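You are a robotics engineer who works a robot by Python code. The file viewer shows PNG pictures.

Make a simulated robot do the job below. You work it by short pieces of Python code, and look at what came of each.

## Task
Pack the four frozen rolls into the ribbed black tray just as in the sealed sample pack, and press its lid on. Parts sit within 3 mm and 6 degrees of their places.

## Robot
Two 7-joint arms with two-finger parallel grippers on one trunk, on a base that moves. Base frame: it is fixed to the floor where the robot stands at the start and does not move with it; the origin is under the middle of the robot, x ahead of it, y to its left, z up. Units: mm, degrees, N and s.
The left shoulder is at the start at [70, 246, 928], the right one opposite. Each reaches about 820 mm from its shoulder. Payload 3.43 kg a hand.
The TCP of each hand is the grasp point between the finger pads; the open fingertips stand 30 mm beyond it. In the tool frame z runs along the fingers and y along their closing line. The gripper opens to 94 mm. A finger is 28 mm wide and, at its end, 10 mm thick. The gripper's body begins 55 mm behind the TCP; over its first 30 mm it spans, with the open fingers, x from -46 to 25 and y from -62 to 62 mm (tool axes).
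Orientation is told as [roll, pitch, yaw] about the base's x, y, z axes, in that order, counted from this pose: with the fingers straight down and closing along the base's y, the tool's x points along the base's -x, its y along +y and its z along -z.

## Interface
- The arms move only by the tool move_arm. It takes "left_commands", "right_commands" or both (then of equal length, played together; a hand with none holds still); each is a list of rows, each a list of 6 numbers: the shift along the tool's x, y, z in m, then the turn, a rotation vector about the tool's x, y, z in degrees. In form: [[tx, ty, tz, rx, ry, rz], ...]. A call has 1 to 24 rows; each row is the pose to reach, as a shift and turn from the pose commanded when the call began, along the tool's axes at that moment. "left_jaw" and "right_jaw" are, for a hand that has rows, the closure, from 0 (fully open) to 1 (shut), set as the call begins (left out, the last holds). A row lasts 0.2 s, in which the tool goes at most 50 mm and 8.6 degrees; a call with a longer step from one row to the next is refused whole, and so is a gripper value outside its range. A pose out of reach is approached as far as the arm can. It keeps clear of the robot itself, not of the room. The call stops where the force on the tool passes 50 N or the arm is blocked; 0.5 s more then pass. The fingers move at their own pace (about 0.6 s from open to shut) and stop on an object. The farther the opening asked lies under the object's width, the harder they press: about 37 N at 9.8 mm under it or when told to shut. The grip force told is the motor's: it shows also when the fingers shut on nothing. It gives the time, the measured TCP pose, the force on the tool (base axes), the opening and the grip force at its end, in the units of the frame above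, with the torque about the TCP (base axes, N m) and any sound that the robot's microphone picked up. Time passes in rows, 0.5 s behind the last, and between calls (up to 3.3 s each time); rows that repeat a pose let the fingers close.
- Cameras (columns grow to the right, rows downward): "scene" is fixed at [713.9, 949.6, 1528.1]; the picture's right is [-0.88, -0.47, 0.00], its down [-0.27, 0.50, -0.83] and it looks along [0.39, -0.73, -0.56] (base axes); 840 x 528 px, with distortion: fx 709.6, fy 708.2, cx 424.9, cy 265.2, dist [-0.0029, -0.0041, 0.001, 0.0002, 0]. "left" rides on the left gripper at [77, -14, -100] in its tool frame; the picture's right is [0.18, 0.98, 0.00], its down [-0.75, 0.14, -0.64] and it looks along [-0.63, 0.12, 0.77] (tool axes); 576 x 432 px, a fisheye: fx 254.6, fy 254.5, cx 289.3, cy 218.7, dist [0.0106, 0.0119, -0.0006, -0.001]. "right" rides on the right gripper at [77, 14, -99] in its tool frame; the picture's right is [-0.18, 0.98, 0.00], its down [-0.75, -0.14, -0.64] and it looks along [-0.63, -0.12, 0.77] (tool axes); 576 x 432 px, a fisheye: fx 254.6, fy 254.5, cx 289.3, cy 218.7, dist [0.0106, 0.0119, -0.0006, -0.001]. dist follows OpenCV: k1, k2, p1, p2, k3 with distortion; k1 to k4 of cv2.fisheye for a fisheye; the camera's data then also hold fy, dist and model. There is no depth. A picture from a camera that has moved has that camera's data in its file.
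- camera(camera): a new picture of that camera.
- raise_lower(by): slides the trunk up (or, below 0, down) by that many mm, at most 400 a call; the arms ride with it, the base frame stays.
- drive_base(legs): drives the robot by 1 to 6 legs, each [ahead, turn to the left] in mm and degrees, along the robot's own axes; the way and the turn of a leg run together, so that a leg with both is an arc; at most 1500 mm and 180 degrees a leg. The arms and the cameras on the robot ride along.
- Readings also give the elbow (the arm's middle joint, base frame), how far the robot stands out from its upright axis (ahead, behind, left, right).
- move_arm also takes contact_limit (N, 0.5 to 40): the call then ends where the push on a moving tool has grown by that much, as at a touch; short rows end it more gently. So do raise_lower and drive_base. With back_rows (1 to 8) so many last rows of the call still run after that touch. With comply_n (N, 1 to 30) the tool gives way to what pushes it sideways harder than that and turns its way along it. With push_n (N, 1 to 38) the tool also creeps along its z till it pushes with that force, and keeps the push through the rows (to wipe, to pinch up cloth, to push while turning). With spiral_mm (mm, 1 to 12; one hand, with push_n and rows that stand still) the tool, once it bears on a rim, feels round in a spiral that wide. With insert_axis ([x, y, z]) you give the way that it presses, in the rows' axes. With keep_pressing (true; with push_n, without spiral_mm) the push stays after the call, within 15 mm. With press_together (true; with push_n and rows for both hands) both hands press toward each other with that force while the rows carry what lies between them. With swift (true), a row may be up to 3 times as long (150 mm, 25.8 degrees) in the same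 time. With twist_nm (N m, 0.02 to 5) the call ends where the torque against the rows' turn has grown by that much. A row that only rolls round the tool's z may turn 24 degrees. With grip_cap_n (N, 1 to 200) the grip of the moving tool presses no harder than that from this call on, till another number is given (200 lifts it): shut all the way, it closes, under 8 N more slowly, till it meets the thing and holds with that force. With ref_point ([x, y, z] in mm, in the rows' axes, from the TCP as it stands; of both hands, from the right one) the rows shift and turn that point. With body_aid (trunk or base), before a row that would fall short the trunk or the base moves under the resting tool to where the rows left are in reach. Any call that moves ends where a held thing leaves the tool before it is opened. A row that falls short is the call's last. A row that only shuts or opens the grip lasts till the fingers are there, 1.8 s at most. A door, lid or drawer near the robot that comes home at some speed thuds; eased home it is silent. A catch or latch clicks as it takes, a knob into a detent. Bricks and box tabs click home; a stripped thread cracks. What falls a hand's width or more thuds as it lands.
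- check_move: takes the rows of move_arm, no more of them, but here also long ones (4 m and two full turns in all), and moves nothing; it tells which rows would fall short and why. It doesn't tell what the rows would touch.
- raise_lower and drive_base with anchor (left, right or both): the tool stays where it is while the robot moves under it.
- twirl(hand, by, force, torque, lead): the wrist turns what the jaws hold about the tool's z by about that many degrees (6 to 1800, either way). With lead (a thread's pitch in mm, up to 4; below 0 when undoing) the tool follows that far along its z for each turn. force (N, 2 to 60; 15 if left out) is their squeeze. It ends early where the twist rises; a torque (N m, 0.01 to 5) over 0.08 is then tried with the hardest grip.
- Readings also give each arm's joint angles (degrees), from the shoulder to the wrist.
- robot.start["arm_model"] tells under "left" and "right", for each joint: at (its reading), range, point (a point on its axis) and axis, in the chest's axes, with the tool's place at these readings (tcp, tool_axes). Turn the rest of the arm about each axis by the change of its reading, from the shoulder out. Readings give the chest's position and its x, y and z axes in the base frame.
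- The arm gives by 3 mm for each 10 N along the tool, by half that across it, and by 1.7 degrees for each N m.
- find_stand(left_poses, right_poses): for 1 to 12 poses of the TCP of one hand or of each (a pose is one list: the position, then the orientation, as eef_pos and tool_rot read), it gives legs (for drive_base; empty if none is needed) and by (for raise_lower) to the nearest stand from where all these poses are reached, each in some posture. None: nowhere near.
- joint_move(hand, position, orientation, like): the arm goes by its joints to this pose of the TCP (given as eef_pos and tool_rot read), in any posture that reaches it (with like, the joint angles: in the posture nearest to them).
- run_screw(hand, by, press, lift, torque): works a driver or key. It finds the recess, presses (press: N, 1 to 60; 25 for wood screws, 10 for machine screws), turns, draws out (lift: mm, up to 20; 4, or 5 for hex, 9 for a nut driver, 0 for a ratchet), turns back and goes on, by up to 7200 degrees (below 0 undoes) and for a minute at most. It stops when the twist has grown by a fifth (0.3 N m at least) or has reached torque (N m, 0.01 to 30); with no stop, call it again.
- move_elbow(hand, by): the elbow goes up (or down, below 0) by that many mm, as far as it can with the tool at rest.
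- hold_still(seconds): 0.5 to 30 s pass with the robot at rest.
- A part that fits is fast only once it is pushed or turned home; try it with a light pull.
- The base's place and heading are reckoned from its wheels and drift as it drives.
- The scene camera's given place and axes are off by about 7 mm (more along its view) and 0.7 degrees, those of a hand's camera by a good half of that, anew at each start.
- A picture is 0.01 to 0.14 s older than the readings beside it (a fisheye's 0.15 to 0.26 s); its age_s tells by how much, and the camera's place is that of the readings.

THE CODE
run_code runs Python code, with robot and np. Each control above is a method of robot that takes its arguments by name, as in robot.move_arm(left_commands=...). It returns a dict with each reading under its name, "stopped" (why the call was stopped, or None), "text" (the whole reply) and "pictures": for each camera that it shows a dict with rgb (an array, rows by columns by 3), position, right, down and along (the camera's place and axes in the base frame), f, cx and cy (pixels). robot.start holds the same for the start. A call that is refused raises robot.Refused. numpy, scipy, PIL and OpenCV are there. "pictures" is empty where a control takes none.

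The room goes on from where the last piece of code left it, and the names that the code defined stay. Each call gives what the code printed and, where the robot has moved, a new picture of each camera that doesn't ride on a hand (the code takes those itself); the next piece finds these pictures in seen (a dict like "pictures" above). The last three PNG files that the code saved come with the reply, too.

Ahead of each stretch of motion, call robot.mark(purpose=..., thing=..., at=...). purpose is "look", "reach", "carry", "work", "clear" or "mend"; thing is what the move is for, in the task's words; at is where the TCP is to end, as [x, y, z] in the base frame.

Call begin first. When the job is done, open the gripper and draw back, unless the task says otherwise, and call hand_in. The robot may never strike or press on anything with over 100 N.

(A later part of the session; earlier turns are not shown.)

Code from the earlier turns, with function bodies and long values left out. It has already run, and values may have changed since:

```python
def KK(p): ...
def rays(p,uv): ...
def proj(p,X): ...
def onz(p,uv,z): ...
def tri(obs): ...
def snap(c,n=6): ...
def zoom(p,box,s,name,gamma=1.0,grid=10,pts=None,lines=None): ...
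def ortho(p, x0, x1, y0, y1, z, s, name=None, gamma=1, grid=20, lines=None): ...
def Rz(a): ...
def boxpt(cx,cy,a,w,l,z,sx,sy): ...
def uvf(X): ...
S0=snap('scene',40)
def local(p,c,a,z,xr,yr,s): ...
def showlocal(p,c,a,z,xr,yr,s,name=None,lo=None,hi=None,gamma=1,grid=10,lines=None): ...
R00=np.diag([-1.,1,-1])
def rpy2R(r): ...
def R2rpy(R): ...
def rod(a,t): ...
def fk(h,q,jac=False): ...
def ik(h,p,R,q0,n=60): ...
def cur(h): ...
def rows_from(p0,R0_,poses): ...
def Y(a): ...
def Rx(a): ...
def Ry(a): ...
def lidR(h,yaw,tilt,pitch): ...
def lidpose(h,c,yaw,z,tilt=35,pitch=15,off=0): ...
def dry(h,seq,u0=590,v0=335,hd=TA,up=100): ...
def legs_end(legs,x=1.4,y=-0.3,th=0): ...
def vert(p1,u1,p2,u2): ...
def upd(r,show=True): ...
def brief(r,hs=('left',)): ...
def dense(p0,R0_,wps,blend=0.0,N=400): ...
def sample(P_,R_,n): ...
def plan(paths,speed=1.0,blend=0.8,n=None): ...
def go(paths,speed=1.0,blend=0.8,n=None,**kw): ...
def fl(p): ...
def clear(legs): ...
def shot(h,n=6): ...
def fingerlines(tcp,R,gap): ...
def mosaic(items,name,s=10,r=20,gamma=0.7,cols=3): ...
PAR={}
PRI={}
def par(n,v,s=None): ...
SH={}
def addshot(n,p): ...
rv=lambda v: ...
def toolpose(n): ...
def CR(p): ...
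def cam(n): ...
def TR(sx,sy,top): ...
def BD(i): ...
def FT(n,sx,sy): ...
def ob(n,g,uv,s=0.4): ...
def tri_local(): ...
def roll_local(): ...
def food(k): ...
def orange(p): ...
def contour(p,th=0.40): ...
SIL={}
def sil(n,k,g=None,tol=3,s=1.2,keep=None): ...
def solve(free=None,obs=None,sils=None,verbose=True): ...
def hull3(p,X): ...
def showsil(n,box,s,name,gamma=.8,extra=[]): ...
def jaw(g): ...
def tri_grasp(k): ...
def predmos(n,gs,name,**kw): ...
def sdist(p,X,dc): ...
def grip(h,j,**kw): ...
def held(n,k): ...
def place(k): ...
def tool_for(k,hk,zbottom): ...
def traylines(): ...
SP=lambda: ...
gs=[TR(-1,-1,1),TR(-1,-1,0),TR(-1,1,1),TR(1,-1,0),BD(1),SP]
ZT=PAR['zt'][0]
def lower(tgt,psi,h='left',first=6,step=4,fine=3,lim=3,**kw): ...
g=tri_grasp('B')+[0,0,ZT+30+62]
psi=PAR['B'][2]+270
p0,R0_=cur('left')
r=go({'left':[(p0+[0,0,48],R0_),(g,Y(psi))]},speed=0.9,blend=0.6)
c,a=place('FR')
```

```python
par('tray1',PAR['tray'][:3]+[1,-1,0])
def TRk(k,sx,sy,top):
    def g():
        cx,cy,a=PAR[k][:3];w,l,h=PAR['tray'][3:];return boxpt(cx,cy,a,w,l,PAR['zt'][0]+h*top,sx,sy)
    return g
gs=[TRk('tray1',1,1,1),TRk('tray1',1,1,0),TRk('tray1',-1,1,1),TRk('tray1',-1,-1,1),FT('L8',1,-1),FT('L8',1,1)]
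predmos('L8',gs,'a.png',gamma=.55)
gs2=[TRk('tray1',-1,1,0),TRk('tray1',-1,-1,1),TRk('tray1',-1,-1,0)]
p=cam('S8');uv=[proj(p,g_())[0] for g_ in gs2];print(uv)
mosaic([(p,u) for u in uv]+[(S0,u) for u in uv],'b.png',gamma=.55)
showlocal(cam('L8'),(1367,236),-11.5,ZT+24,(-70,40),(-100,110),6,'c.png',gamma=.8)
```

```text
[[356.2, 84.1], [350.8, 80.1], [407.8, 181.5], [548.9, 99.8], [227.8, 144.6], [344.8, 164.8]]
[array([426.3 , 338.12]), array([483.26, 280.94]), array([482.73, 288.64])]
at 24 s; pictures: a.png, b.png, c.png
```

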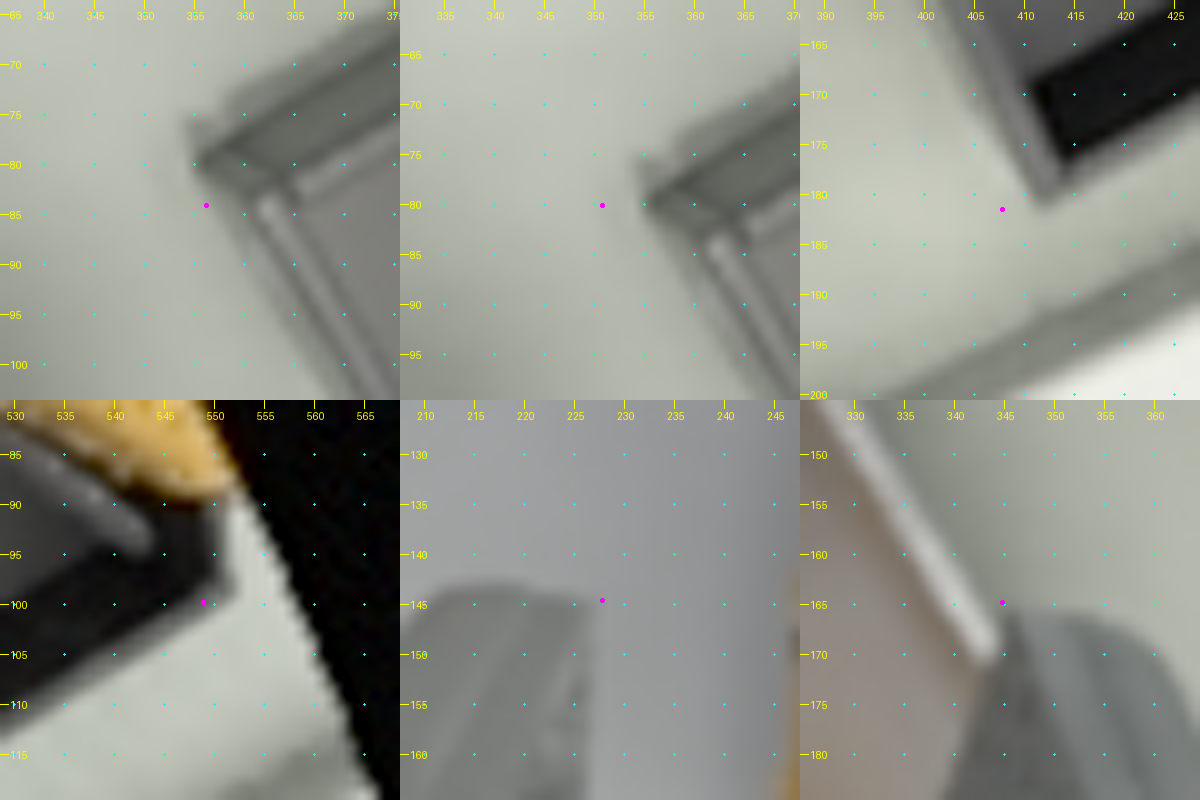

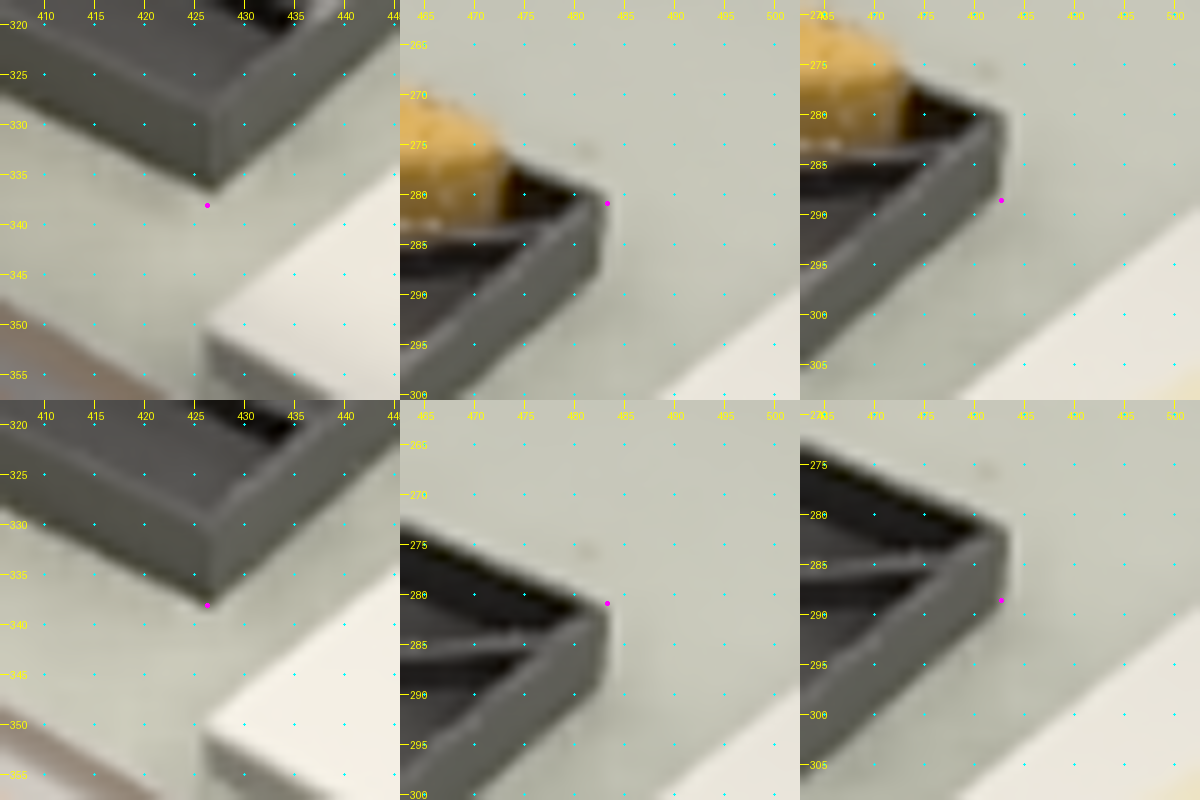

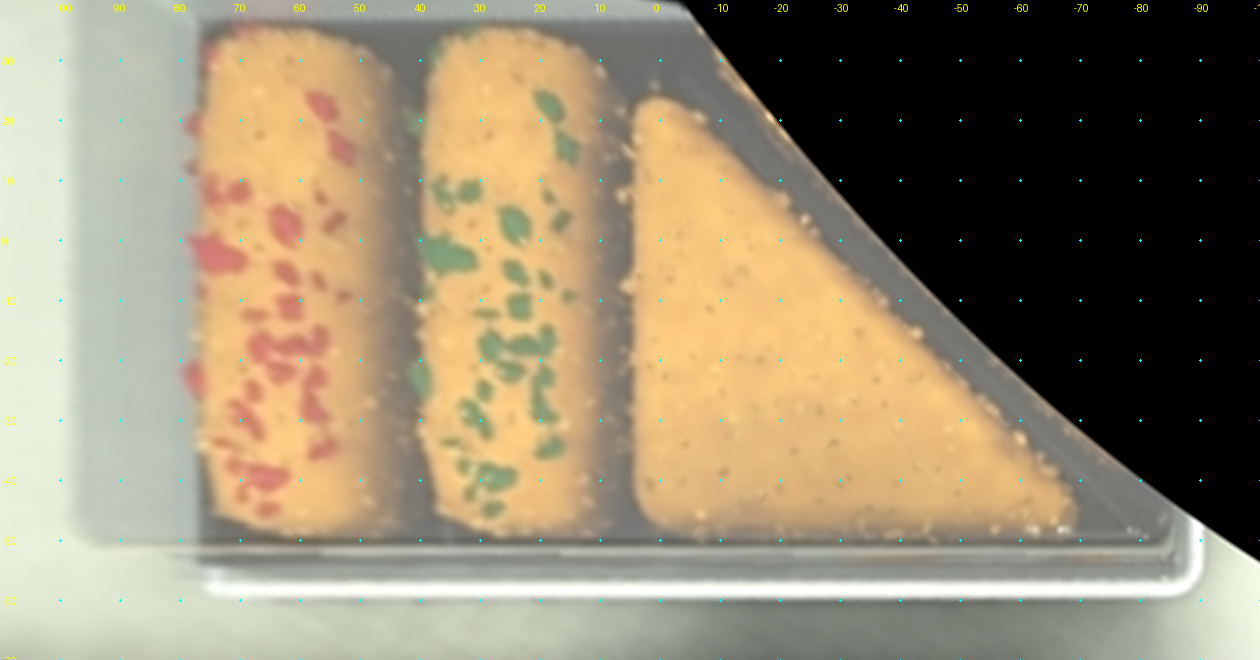

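```python
for g_,uv,s in zip(gs,[(360.5,83.5),(355,79.8),(412,182),(552.2,99.5),(227.2,144.2),(345.3,165)],[.7,.7,.4,.5,.6,.6]): ob('L8',g_,uv,s)
for g_,uv in zip(gs2,[(426.8,337.3),(483.3,280.1),(482.6,287.8)]): ob('S8',g_,uv)
ob('L7',TRk('tray1',-1,-1,0),(356,68.3),.6);ob('L7',TRk('tray1',-1,1,1),(437.5,255.5),.7)
sil('L8','B',tol=4,keep=lambda uv:(uv[:,0]<272)|(uv[:,1]>150))
solve();ZT=PAR['zt'][0];print({k:PAR[k] for k in PAR if k[0]=='n'})
showsil('L8',(200,50,380,270),5,'a.png')
```

```text
code19:102: RuntimeWarning: invalid value encountered in sqrt
  sd=np.sqrt(np.diag(np.linalg.pinv(r.jac.T@r.jac)))
camleft [-4.67  3.48  1.16  0.21 -0.38 -0.26] +- [0.46 0.37 0.55 0.12 0.17 0.11]
camright [ 0.73 -0.61 -2.58  0.02  0.39 -0.08] +- [0.71 0.65 0.69 0.21 0.27 0.17]
camS [10.17 -8.11 -4.52  0.05  0.6   0.09] +- [3.59 2.2  3.45 0.14 0.17 0.14]
zt [777.51] +- [0.71]
tray [1166.47   79.03   -8.01   94.01  168.22   16.86] +- [0.36 0.33 0.12 0.31 0.35 0.39]
board [1055.2   -89.87 1114.92  204.16   10.29] +- [0.63 0.63 0.44 0.52 0.49]
fing [13.43 30.12] +- [0.14 0.4 ]
zb [3.14] +- [0.48]
tsh [60.16  5.05 26.53  6.  ] +- [0.41 0.21 0.63 0.65]
rsh [83.32 15.2  11.08 13.32] +- [0.6  0.12 0.62 0.25]
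A [1181.78  339.58 -127.1 ] +- [0.48 0.52 0.26]
B [1231.66  226.37 -145.25] +- [0.41 0.41 0.22]
red [1158.97  255.32  -11.7 ] +- [0.41 0.41 0.31]
green [1297.5   366.81   78.5 ] +- [0.62 0.61 0.35]
Ah [  0.28   7.03 -90.21 -44.33] +- [0.35 0.17 0.25 0.71]
spot [1127.93  -33.89] +- [0.48 0.44]
Ap [1175.68   23.62  -53.03] +- [nan nan nan]
tray1 [1167.49   76.72   -7.72] +- [0.38 0.37 0.16]
pt rms 0.6074805929583067 bad []
{('S0', 'A'): (94, 0.3), ('L2', 'A'): (99, 0.53), ('R2', 'A'): (63, 0.63), ('S0', 'B'): (76, 0.41), ('L2', 'B'): (107, 0.39), ('R2', 'B'): (60, 0.55), ('S0', 'red'): (68, 0.5), ('L2', 'red'): (105, 0.76), ('R2', 'red'): (61, 0.4), ('S0', 'green'): (81, 0.3), ('L2', 'green'): (61, 0.54), ('R2', 'green'): (41, 0.61), ('L3', 'A'): (192, 0.5), ('L3', 'B'): (58, 0.48), ('L3', 'red'): (90, 0.67), ('L3', 'green'): (58, 0.61), ('L4', 'Ah'): (246, 0.9), ('L8', 'B'): (126, 0.63), ('L8', 'red'): (106, 1.44), ('L8', 'green'): (99, 0.55)}
{'nL2': array([-0.94,  1.27, -0.08, -0.02,  0.05,  0.09]), 'nR2': array([-0.42, -0.39, -0.2 , -0.01,  0.14,  0.04]), 'nL3': array([ 0.06, -0.51,  0.22, -0.25,  0.14,  0.34]), 'nL4': array([-0.,  0.,  0., -0., -0., -0.]), 'nL5': array([-0.24,  0.03,  0.17,  0.05,  0.07,  0.06]), 'nL6': array([0., 0., 0., 0., 0., 0.]), 'nL7': array([ 0.05, -0.11,  0.08,  0.04,  0.01, -0.  ]), 'nL8': array([ 0.71,  0.43, -0.38,  0.23, -0.03, -0.08])}
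at 24 s; pictures: a.png
```

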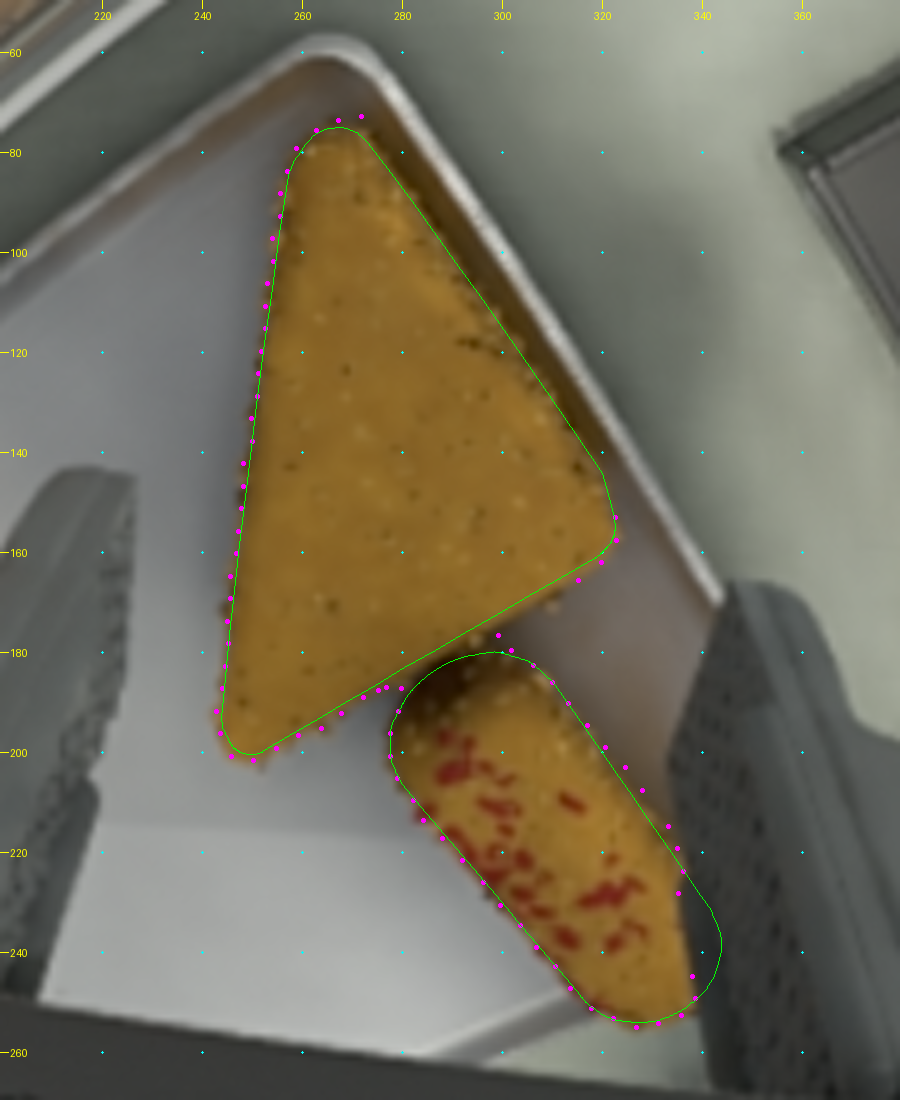

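```python
del PAR['Ap'],SIL['L8','red']
g=tri_grasp('B')+[0,0,828.7]-PAR['nL8'][:3]
robot.mark(purpose='reach',thing='triangular frozen roll',at=fl(g))
r=go({'left':[(g,Y(PAR['B'][2]+270))]},n=4)
if not r['stopped']: r=grip('left',1.0,grip_cap_n=12)
addshot('L9',shot('left'))
par('Bh',[0,-7,90,-47.5],[5,.7,2,1.5])
for tol in (7,4): sil('L9','Bh',held('L9','Bh'),tol=tol,keep=lambda uv:(uv[:,0]<262)|(uv[:,1]>185));solve(['Bh'],[],[('L9','Bh')],verbose=tol<5)
showsil('L9',(150,60,430,280),4,'a.png')
```

```text
left [1223.9, 223.8, 828.9] [0.2, 0.1, 124.5] F [0.6, -0.4, -0.5] gap 66.3 0.1 q [139.3, 8.1, 1.7, 73.1, 14.5, -78.3, 157.9] elb [913.7, 282.4, 1127.1]
t 24.8 stopped None chest [579.5, 62.1, 929.0] ["left joints allow a turn about the tool's z of: [360.0, -30.0]"]
left [1223.7, 223.6, 828.5] [0.1, 0.1, 124.9] F [0.5, -0.3, 0.3] gap 52.2 10.0 q [139.4, 7.9, 1.5, 73.3, 14.6, -78.1, 158.0] elb [912.0, 281.5, 1128.6]
t 26.3 stopped None chest [579.7, 62.2, 929.0] ["left joints allow a turn about the tool's z of: [360.0, -30.0]"]
Bh [ -1.87  -6.69  90.17 -46.57] +- [0.42 0.11 0.19 0.5 ]
{('L9', 'Bh'): (147, 0.72)}
at 26 s; pictures: scene, a.png
```

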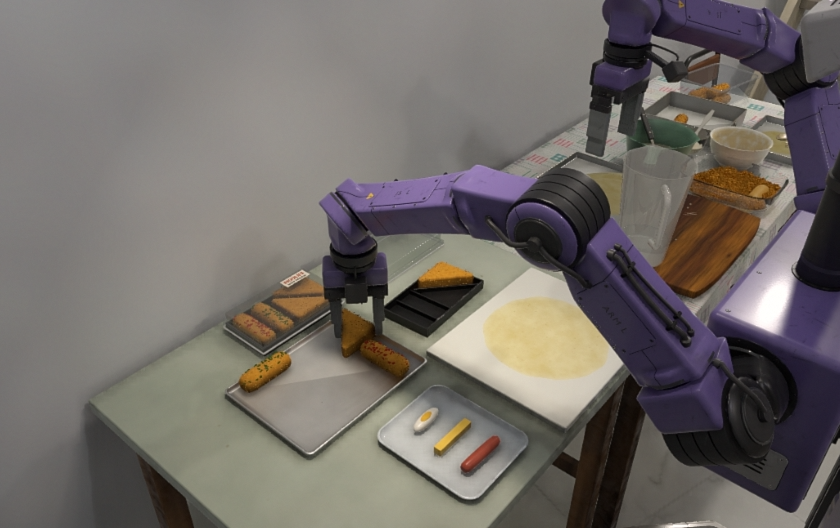

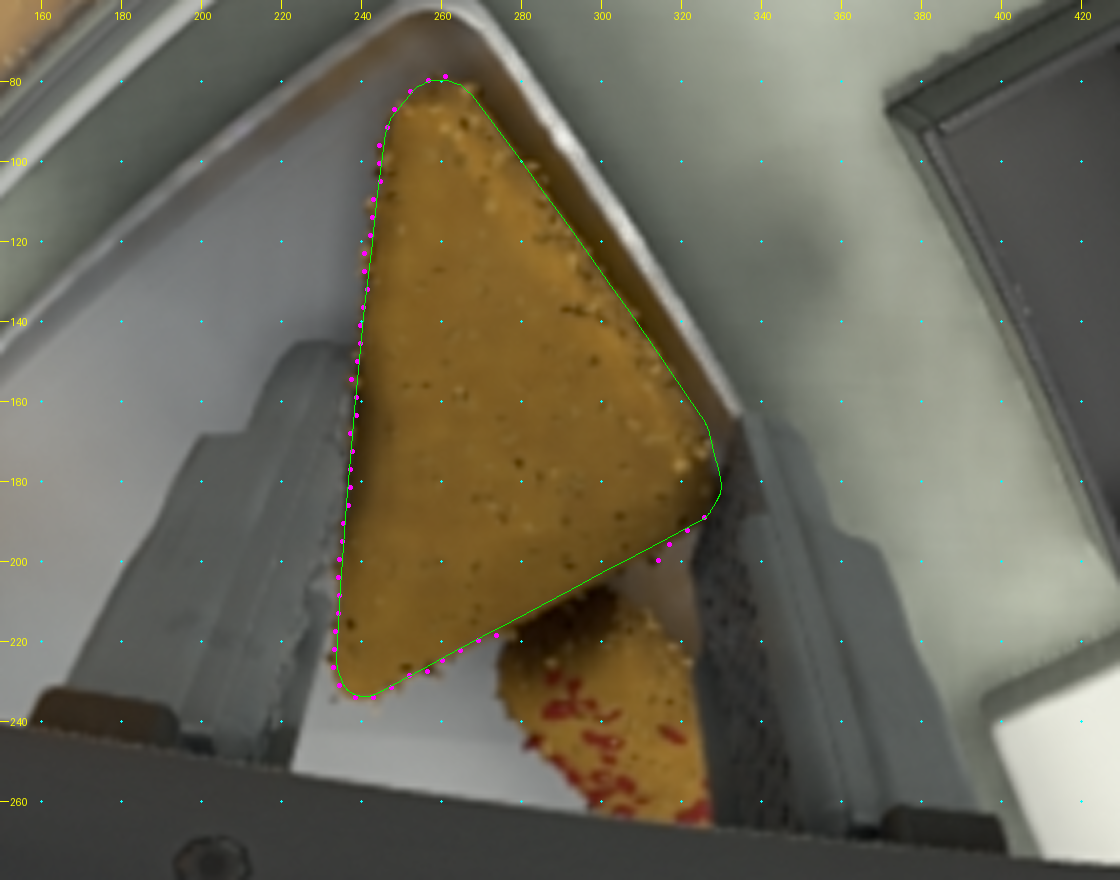

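```python
TK='tray1'
def place(k):
    T=PAR[TK];a=PAR['tsh'][0];inc=a*(1-1/np.sqrt(2))-a/np.sqrt(2)/3
    x,y,ang={'FR':(18.95,-56.15,-45),'NL':(-18.95,-18.3,135),'G':(0,27.2,0),'R':(0,64.2,0)}[k]
    c=np.array([x,y,0.])
    if len(k)==2: c=c-Rz(ang)@[inc,0,0]
    return Rz(T[2])@c+[T[0],T[1],0],ang+T[2]
def traylines():
    T=PAR[TK];z=PAR['zt'][0];w,l,h=PAR['tray'][3:]/[2,2,1]
    L=[[(w,l,h),(w,-l,h),(-w,-l,h),(-w,l,h),(w,l,h)],[(44,45.8,10.5),(-44,45.8,10.5)],[(44,8.6,10.5),(-44,8.6,10.5)],[(41,3.7,10.5),(-41,-78.3,10.5)]]
    return [np.array(l_)@Rz(T[2]).T+[T[0],T[1],z] for l_ in L]
def orange(p):
    a=p['rgb'].astype(np.float32);return (np.maximum(a[...,0],a[...,1])-a[...,2])/(np.maximum(a.max(2),110)+12)
g,psi=tool_for('NL','Bh',ZT+30);print(g,psi)
p0,R0_=cur('left')
robot.mark(purpose='carry',thing='triangular frozen roll',at=fl(g))
r=go({'left':[(p0+[0,0,52],R0_),(g+[0,0,24],Y(psi)),(g,Y(psi))]},speed=0.8,blend=0.6)
addshot('L10',shot('left'));addshot('S10',snap('scene',8))
sil('L10','Bh',held('L10','Bh'),tol=4)
c,a=place('FR');par('Ap',[c[0],c[1],a],[3,3,3]);sil('L10','Ap',tol=3)
showsil('L10',(150,0,490,300),3.5,'a.png',gamma=.6,extra=traylines())
gs=[TRk(TK,-1,-1,1),TRk(TK,1,-1,1),TRk(TK,-1,1,1),BD(1),SP]
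predmos('L10',gs,'b.png',gamma=.55)
```

```text
[1145.78   64.86  854.08] 37.11184573096462
left [1147.6, 63.7, 852.8] [0.2, -0.3, 37.3] F [-0.5, 0.1, -0.6] gap 52.2 9.7 q [141.5, 7.7, 29.9, 81.1, -2.4, -81.7, 103.0] elb [898.3, 269.1, 1141.2]
t 30.4 stopped None chest [579.6, 62.0, 928.5] ["left joints allow a turn about the tool's z of: [340.0, -90.0]"]
[[257.5, 40.6], [151.3, 132.7], [378.5, 226.3], [409.2, 234.3], [203.2, 26.2]]
at 30 s; pictures: scene, a.png, b.png
```

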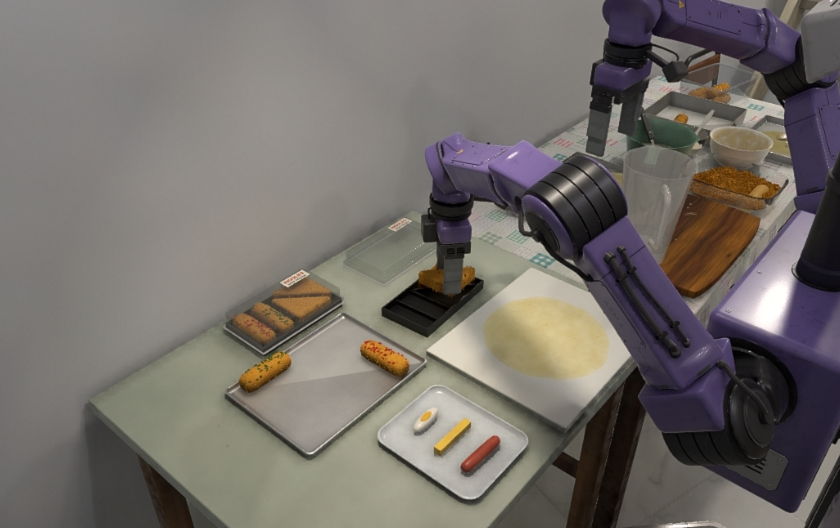

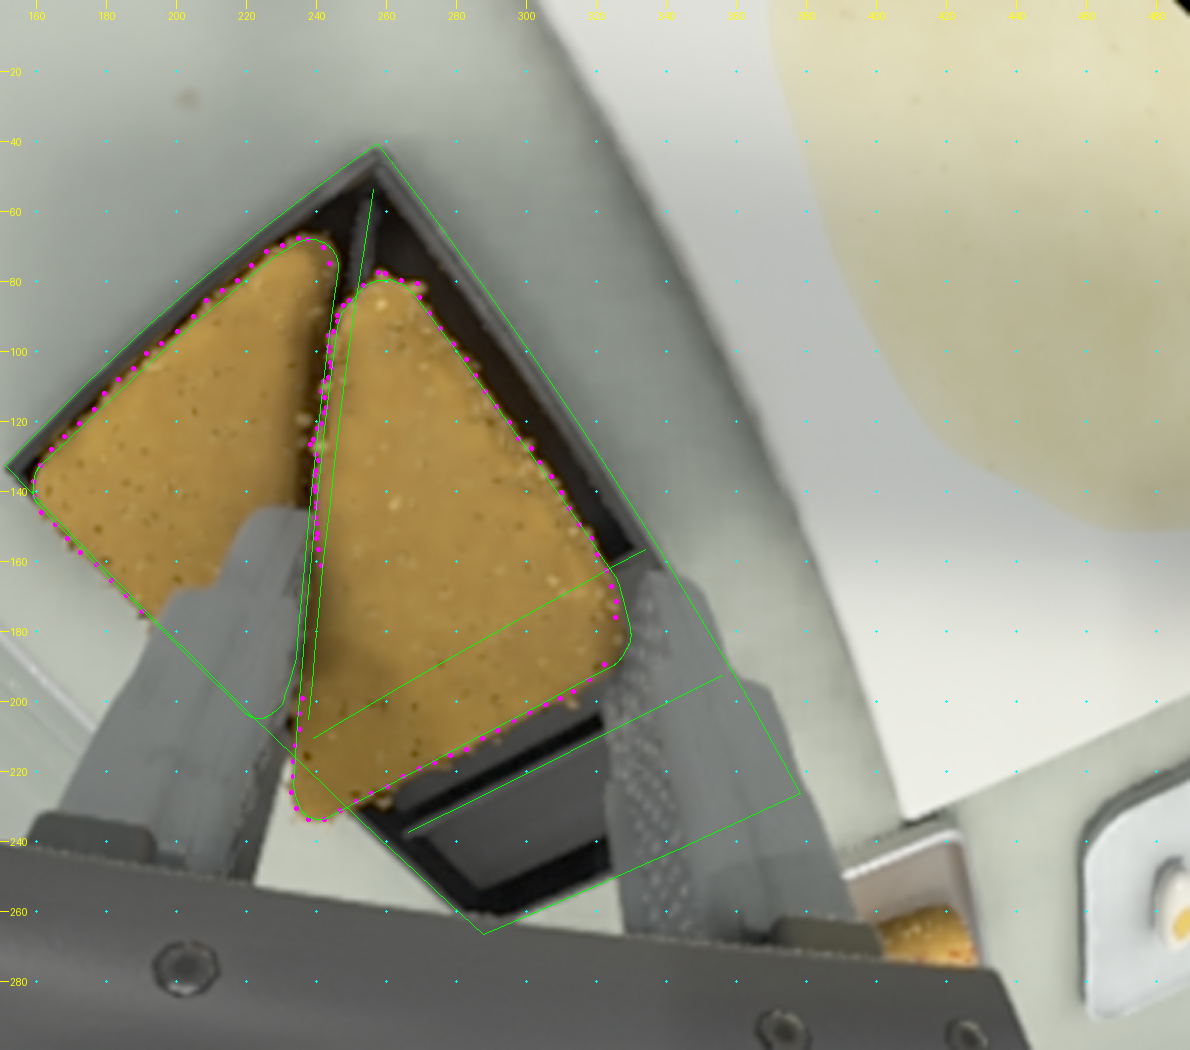

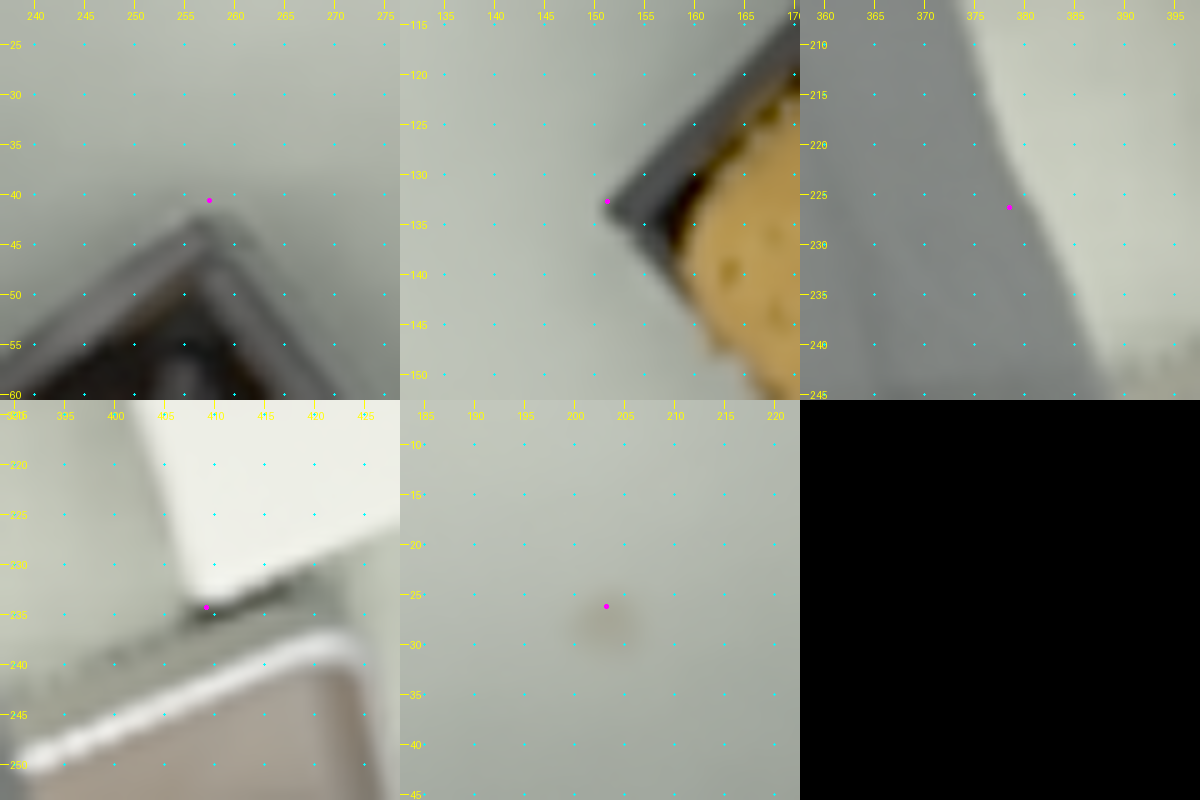

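```python
for g_,uv,s in zip([gs[0],gs[1],gs[3],gs[4]],[(257.7,41.7),(150.5,133.3),(408,234.7),(203.3,28)],[.7,.4,.5,.5]): ob('L10',g_,uv,s)
sil('L10','Bh',held('L10','Bh'),tol=3,keep=lambda uv:(uv[:,0]>250)|(uv[:,1]>205))
sil('L10','Ap',tol=3,keep=lambda uv:(uv[:,0]<225)|(uv[:,1]<78));sil('S8','Ap',tol=2,keep=lambda uv:uv[:,1]<283)
solve(['nL10','tray1','Bh','Ap'],None,[('L10','Bh'),('L9','Bh'),('L10','Ap'),('S8','Ap')])
def err(k,pk):
    c,a=place(pk);return Rz(-PAR[TK][2])@(np.r_[PAR[k][:2],0]-c),(PAR[k][2]-a+90)%180-90
print(err('Ap','FR'),PAR['nL10'])
def lower(tgt,psi,h='left',first=4,step=4,fine=5,lim=2.5,back=1.0,**kw):
    p0,R0_=cur(h);R=Y(psi);zs=[];z=p0[2]-first
    while z>tgt[2]+0.3:
        zs.append(z); z-= step if z-tgt[2]>fine+step else 1.5
    zs.append(tgt[2])
    if back: zs.append(tgt[2]+back);kw['back_rows']=1
    r=robot.move_arm(**{h+'_commands':rows_from(p0,R0_,[([tgt[0],tgt[1],z],R) for z in zs])},contact_limit=lim,**kw);brief(r,(h,));return r
g,psi=tool_for('NL','Bh',ZT+9);g=g-PAR['nL10'][:3];print(g,psi)
robot.mark(purpose='carry',thing='triangular frozen roll',at=fl(g))
r=lower(g,psi)
addshot('L11',shot('left'))
sil('L11','Bh',held('L11','Bh'),tol=4);sil('L11','Ap',tol=3)
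showsil('L11',(130,10,470,300),3.5,'a.png',gamma=.6,extra=traylines());del SIL['L11','Bh'],SIL['L11','Ap']
```

```text
tray1 [1167.55   76.74   -7.72] +- [0.18 0.18 0.11]
Bh [ -1.8   -6.75  90.02 -46.64] +- [0.17 0.07 0.14 0.27]
Ap [1176.34   21.    -51.61] +- [0.29 0.26 0.33]
pt rms 0.6455157315957389 bad []
{('L10', 'Bh'): (156, 0.88), ('L9', 'Bh'): (147, 0.74), ('L10', 'Ap'): (95, 0.66), ('S8', 'Ap'): (46, 0.72)}
(array([-0.32, -0.33,  0.  ]), np.float64(1.1085286595936168)) [-0.62  0.06  0.42 -0.06  0.09  0.09]
[1146.36   64.82  832.73] 37.261486285220556
left [1145.3, 66.2, 838.1] [-0.1, 0.1, 36.8] F [-0.2, -0.1, -0.8] gap 52.2 9.9 q [140.8, 8.0, 29.3, 82.6, -3.7, -78.7, 101.5] elb [900.3, 272.5, 1132.8]
t 33.0 stopped None chest [579.5, 62.1, 928.4] ["left joints allow a turn about the tool's z of: [340.0, -90.0]", 'a touch in row 8; it went on from row 10']
at 33 s; pictures: scene, a.png
```

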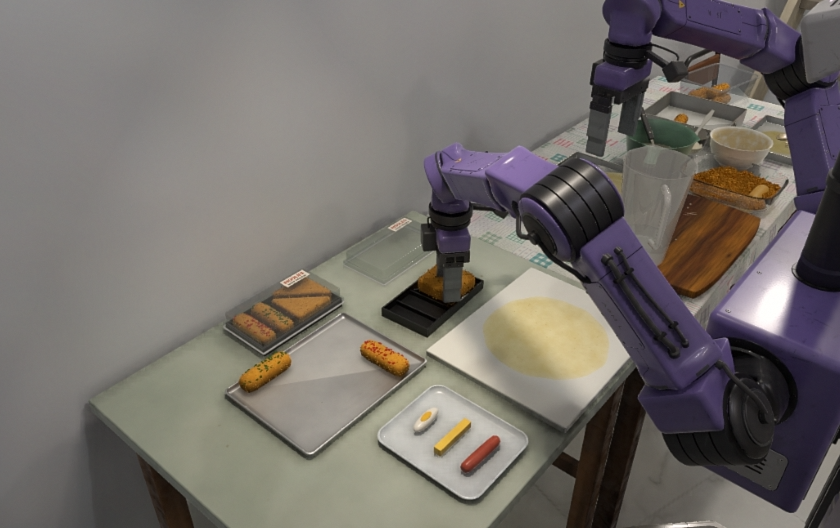

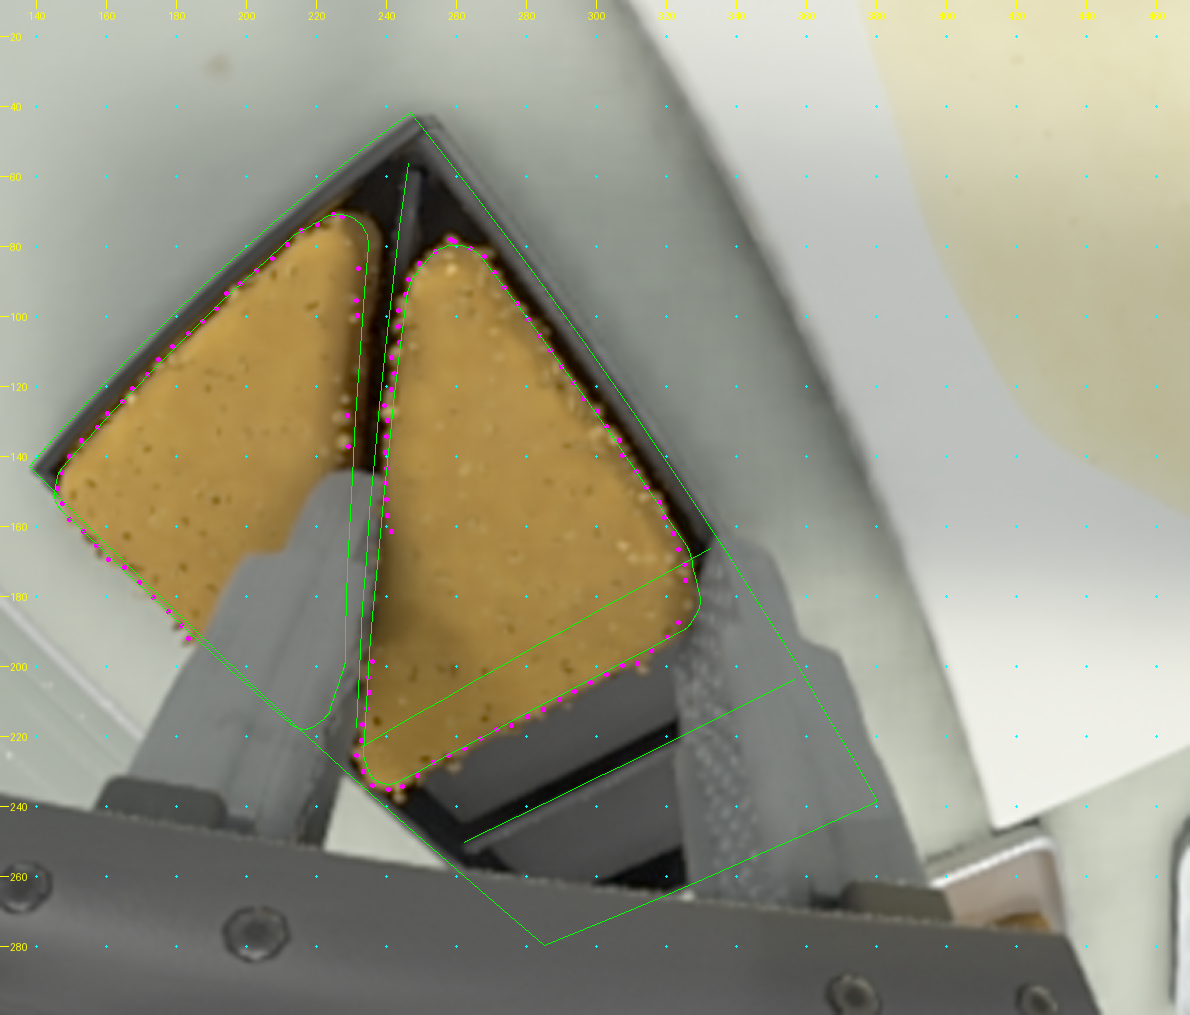

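```python
def refit(n,pts,extra_free=[],sils=[]):
    PRI['n'+n]=(np.zeros(6),np.array([1.]*3+[.25]*3))
    o=[(n,g_,np.array(uv,float),.5) for g_,uv in pts]
    solve(['n'+n]+extra_free,o,sils);print(PAR['n'+n],toolpose(n)[0])
def helderr(n,hk,pk):
    t,R=toolpose(n);q=PAR[hk];X=t+R@R00@[q[0],q[1],q[3]];c,a=place(pk)
    return Rz(-PAR[TK][2])@(X-c-[0,0,ZT]),(R2rpy(R)[2]+q[2]-a+90)%180-90
refit('L11',[(TRk(TK,-1,-1,1),(250.3,44)),(TRk(TK,1,-1,1),(138.3,143.3)),(SP,(191.7,28.3)),(BD(1),(414,246))])
print(helderr('L11','Bh','NL'))
```

```text
pt rms 1.39309442378682 bad []
{}
[ 0.63 -1.45 -0.41  0.11  0.05  0.08] [1145.93   64.75  837.69]
(array([ 0.11, -0.15, 13.53]), np.float64(-0.38499504603657897))
at 33 s; pictures: none, as the robot has not moved
```

```python
robot.mark(purpose='clear',thing='triangular frozen roll',at=fl(cur('left')[0]))
r=grip('left',jaw(58))
addshot('L12',shot('left'))
c,a=place('NL');par('Bp',[c[0],c[1],a],[3,3,3])
zoom(cam('L12'),(130,10,470,300),3.5,'a.png',gamma=.6,grid=0,lines=traylines()+[hull3(cam('L12'),food('Bp')())])
```

```text
left [1146.1, 65.8, 839.0] [0.0, 0.1, 36.8] F [0.5, -0.9, 0.1] gap 58.3 0.2 q [140.8, 8.0, 29.4, 82.5, -3.6, -78.9, 101.5] elb [900.0, 269.6, 1136.0]
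t 33.3 stopped None chest [579.4, 62.1, 928.5] ["left joints allow a turn about the tool's z of: [340.0, -90.0]"]
at 33 s; pictures: scene, a.png
```

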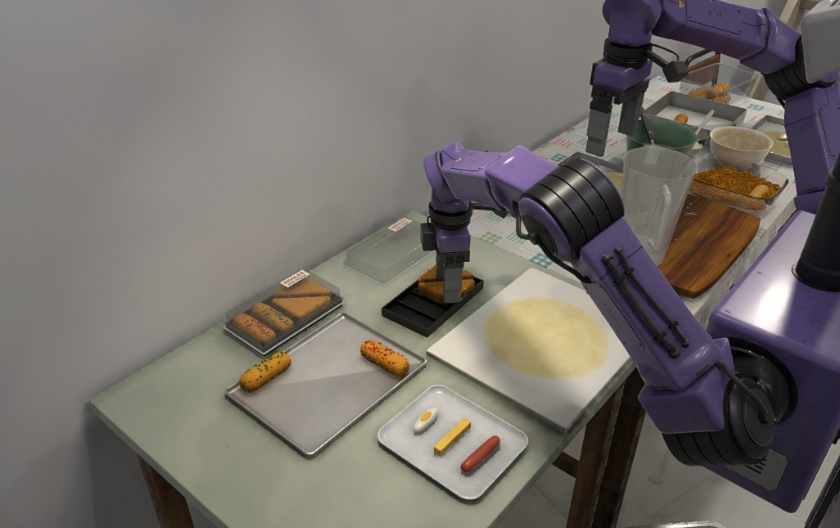

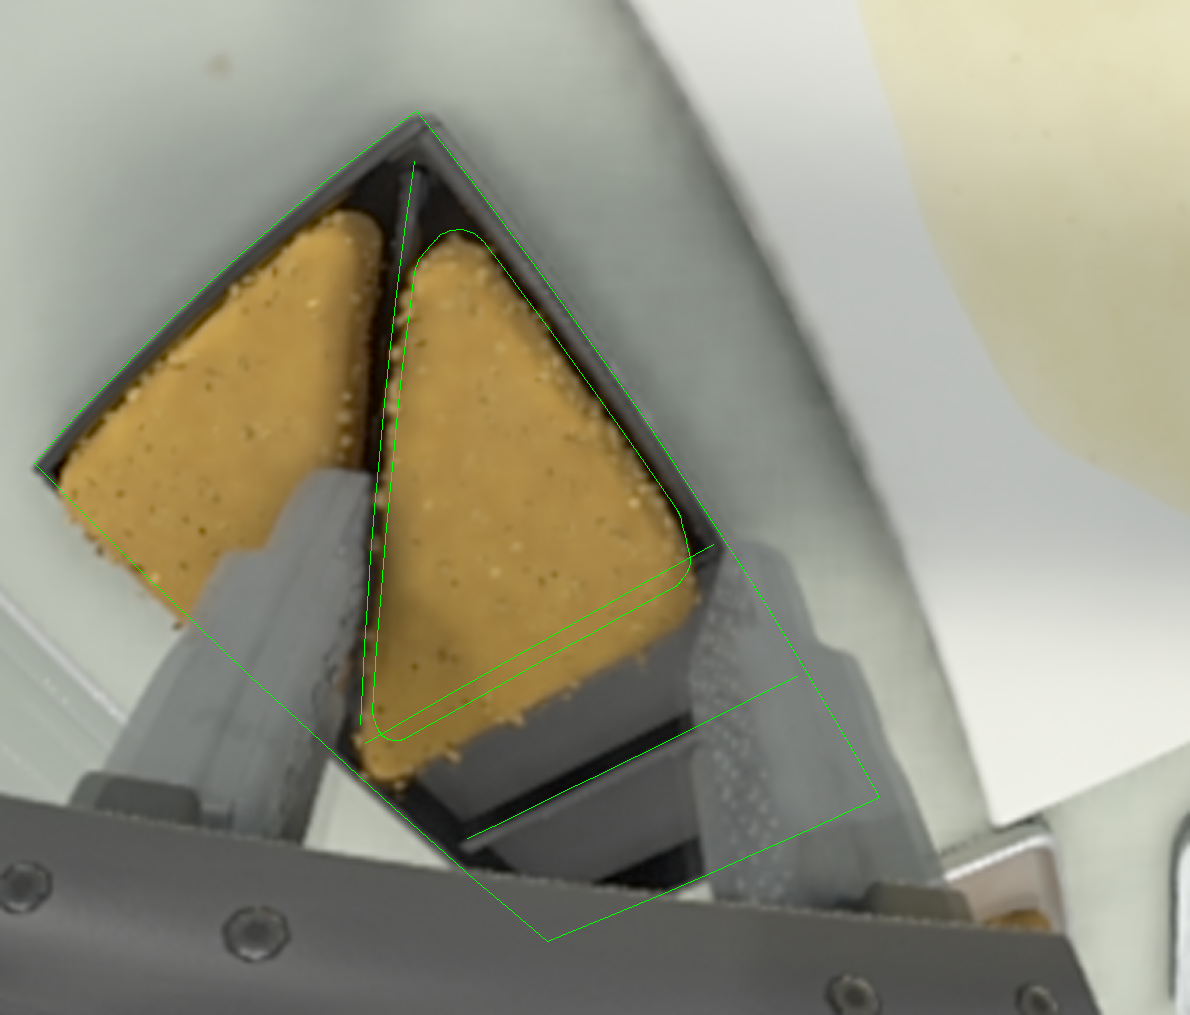

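```python
addshot('L12',shot('left'));addshot('S12',snap('scene',8))
print(SH['L12']['age_s'],SH['L12']['position'])
zoom(cam('L12'),(130,10,470,300),3.5,'a.png',gamma=.6,grid=0,lines=traylines()+[hull3(cam('L12'),food('Bp')())])
zoom(cam('S12'),(370,240,500,345),9,'c.png',gamma=.6,grid=0,lines=[hull3(cam('S12'),food('Bp')())])
```

```text
0.206 [1093.9    7.4  936.5]
at 33 s; pictures: a.png, c.png
```

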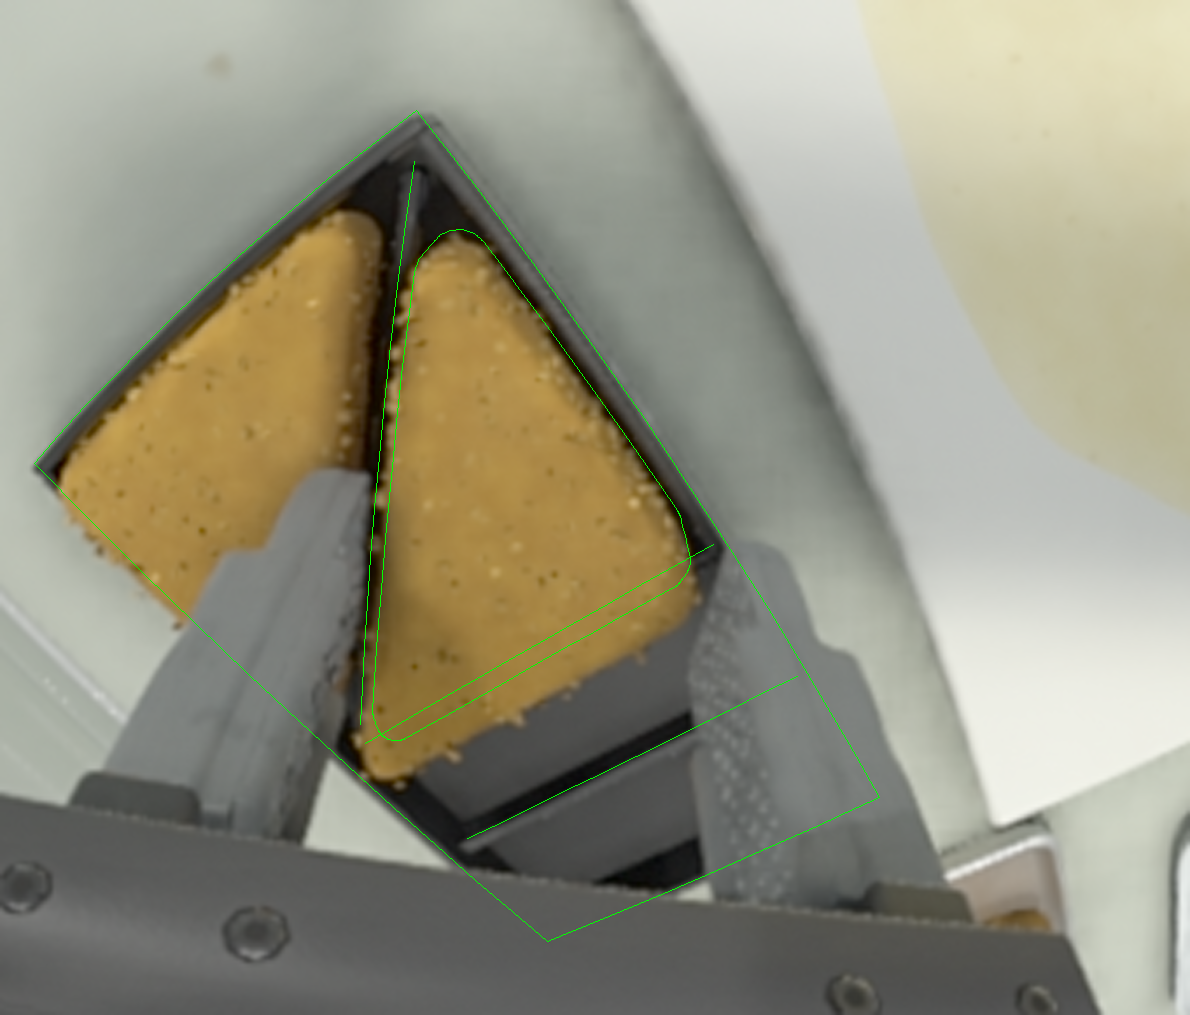

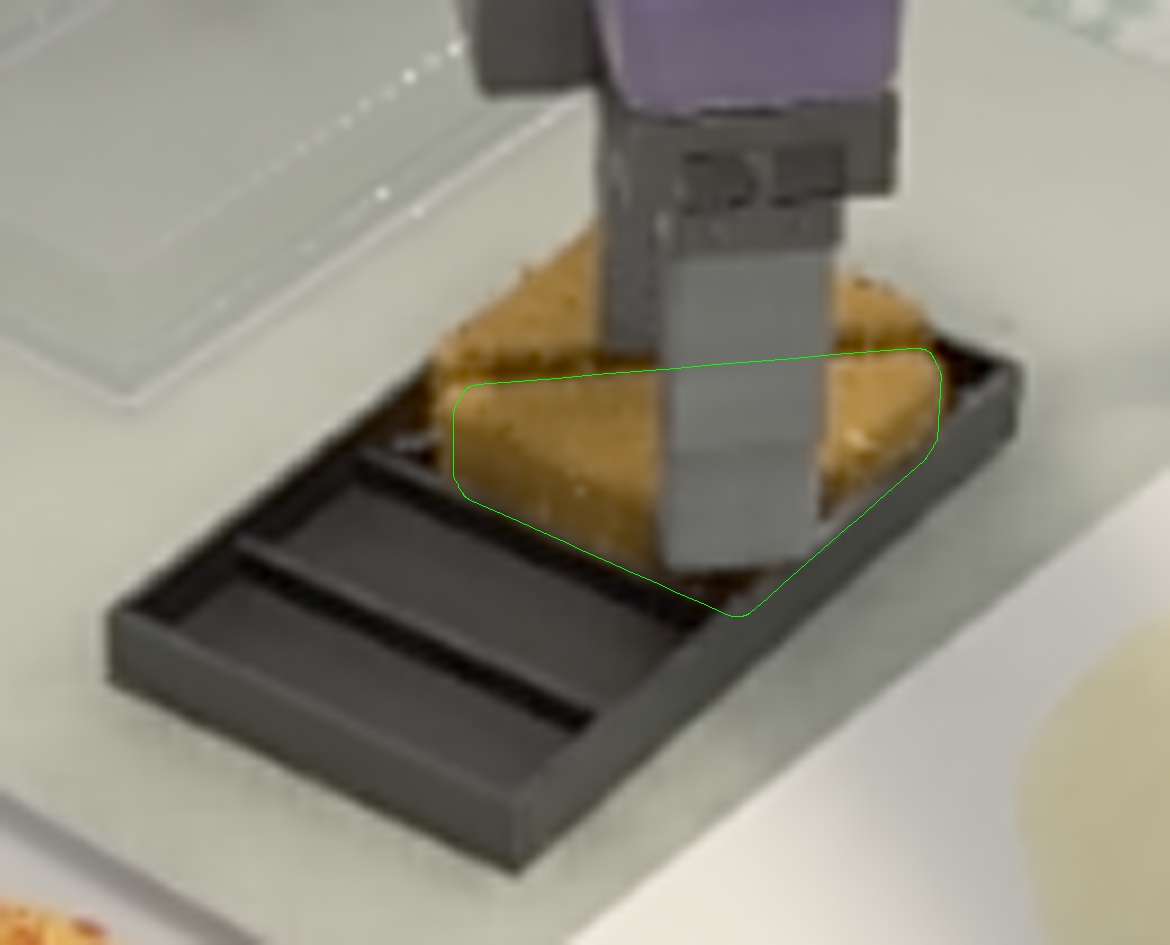

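```python
q=PAR['green'];g=np.array([q[0],q[1],ZT+30+48]);psi=q[2]-90
p0,R0_=cur('left')
robot.mark(purpose='reach',thing='frozen roll with green flecks',at=fl(g))
r=go({'left':[(p0+[0,0,36],R0_),(g+[-15,-30,16],Y(psi)),(g,Y(psi))]},speed=0.8,blend=0.6,left_jaw=0)
addshot('L13',shot('left'));addshot('S13',snap('scene',10))
sil('L13','green',tol=4)
showsil('L13',(0,0,576,330),2,'a.png',extra=traylines())
zoom(cam('S13'),(370,240,500,345),9,'c.png',gamma=.6,grid=0,lines=[hull3(cam('S13'),food('Bp')())])
```

```text
left [1293.4, 368.6, 855.3] [-0.4, 0.1, -11.4] F [1.3, 0.4, 0.6] gap 94.1 0.1 q [119.2, 31.2, 32.5, 36.5, -8.2, -107.8, 26.9] elb [956.1, 370.3, 1033.0]
t 36.2 stopped None chest [579.6, 62.2, 928.3] ["left joints allow a turn about the tool's z of: [210.0, -160.0]"]
at 36 s; pictures: scene, a.png, c.png
```

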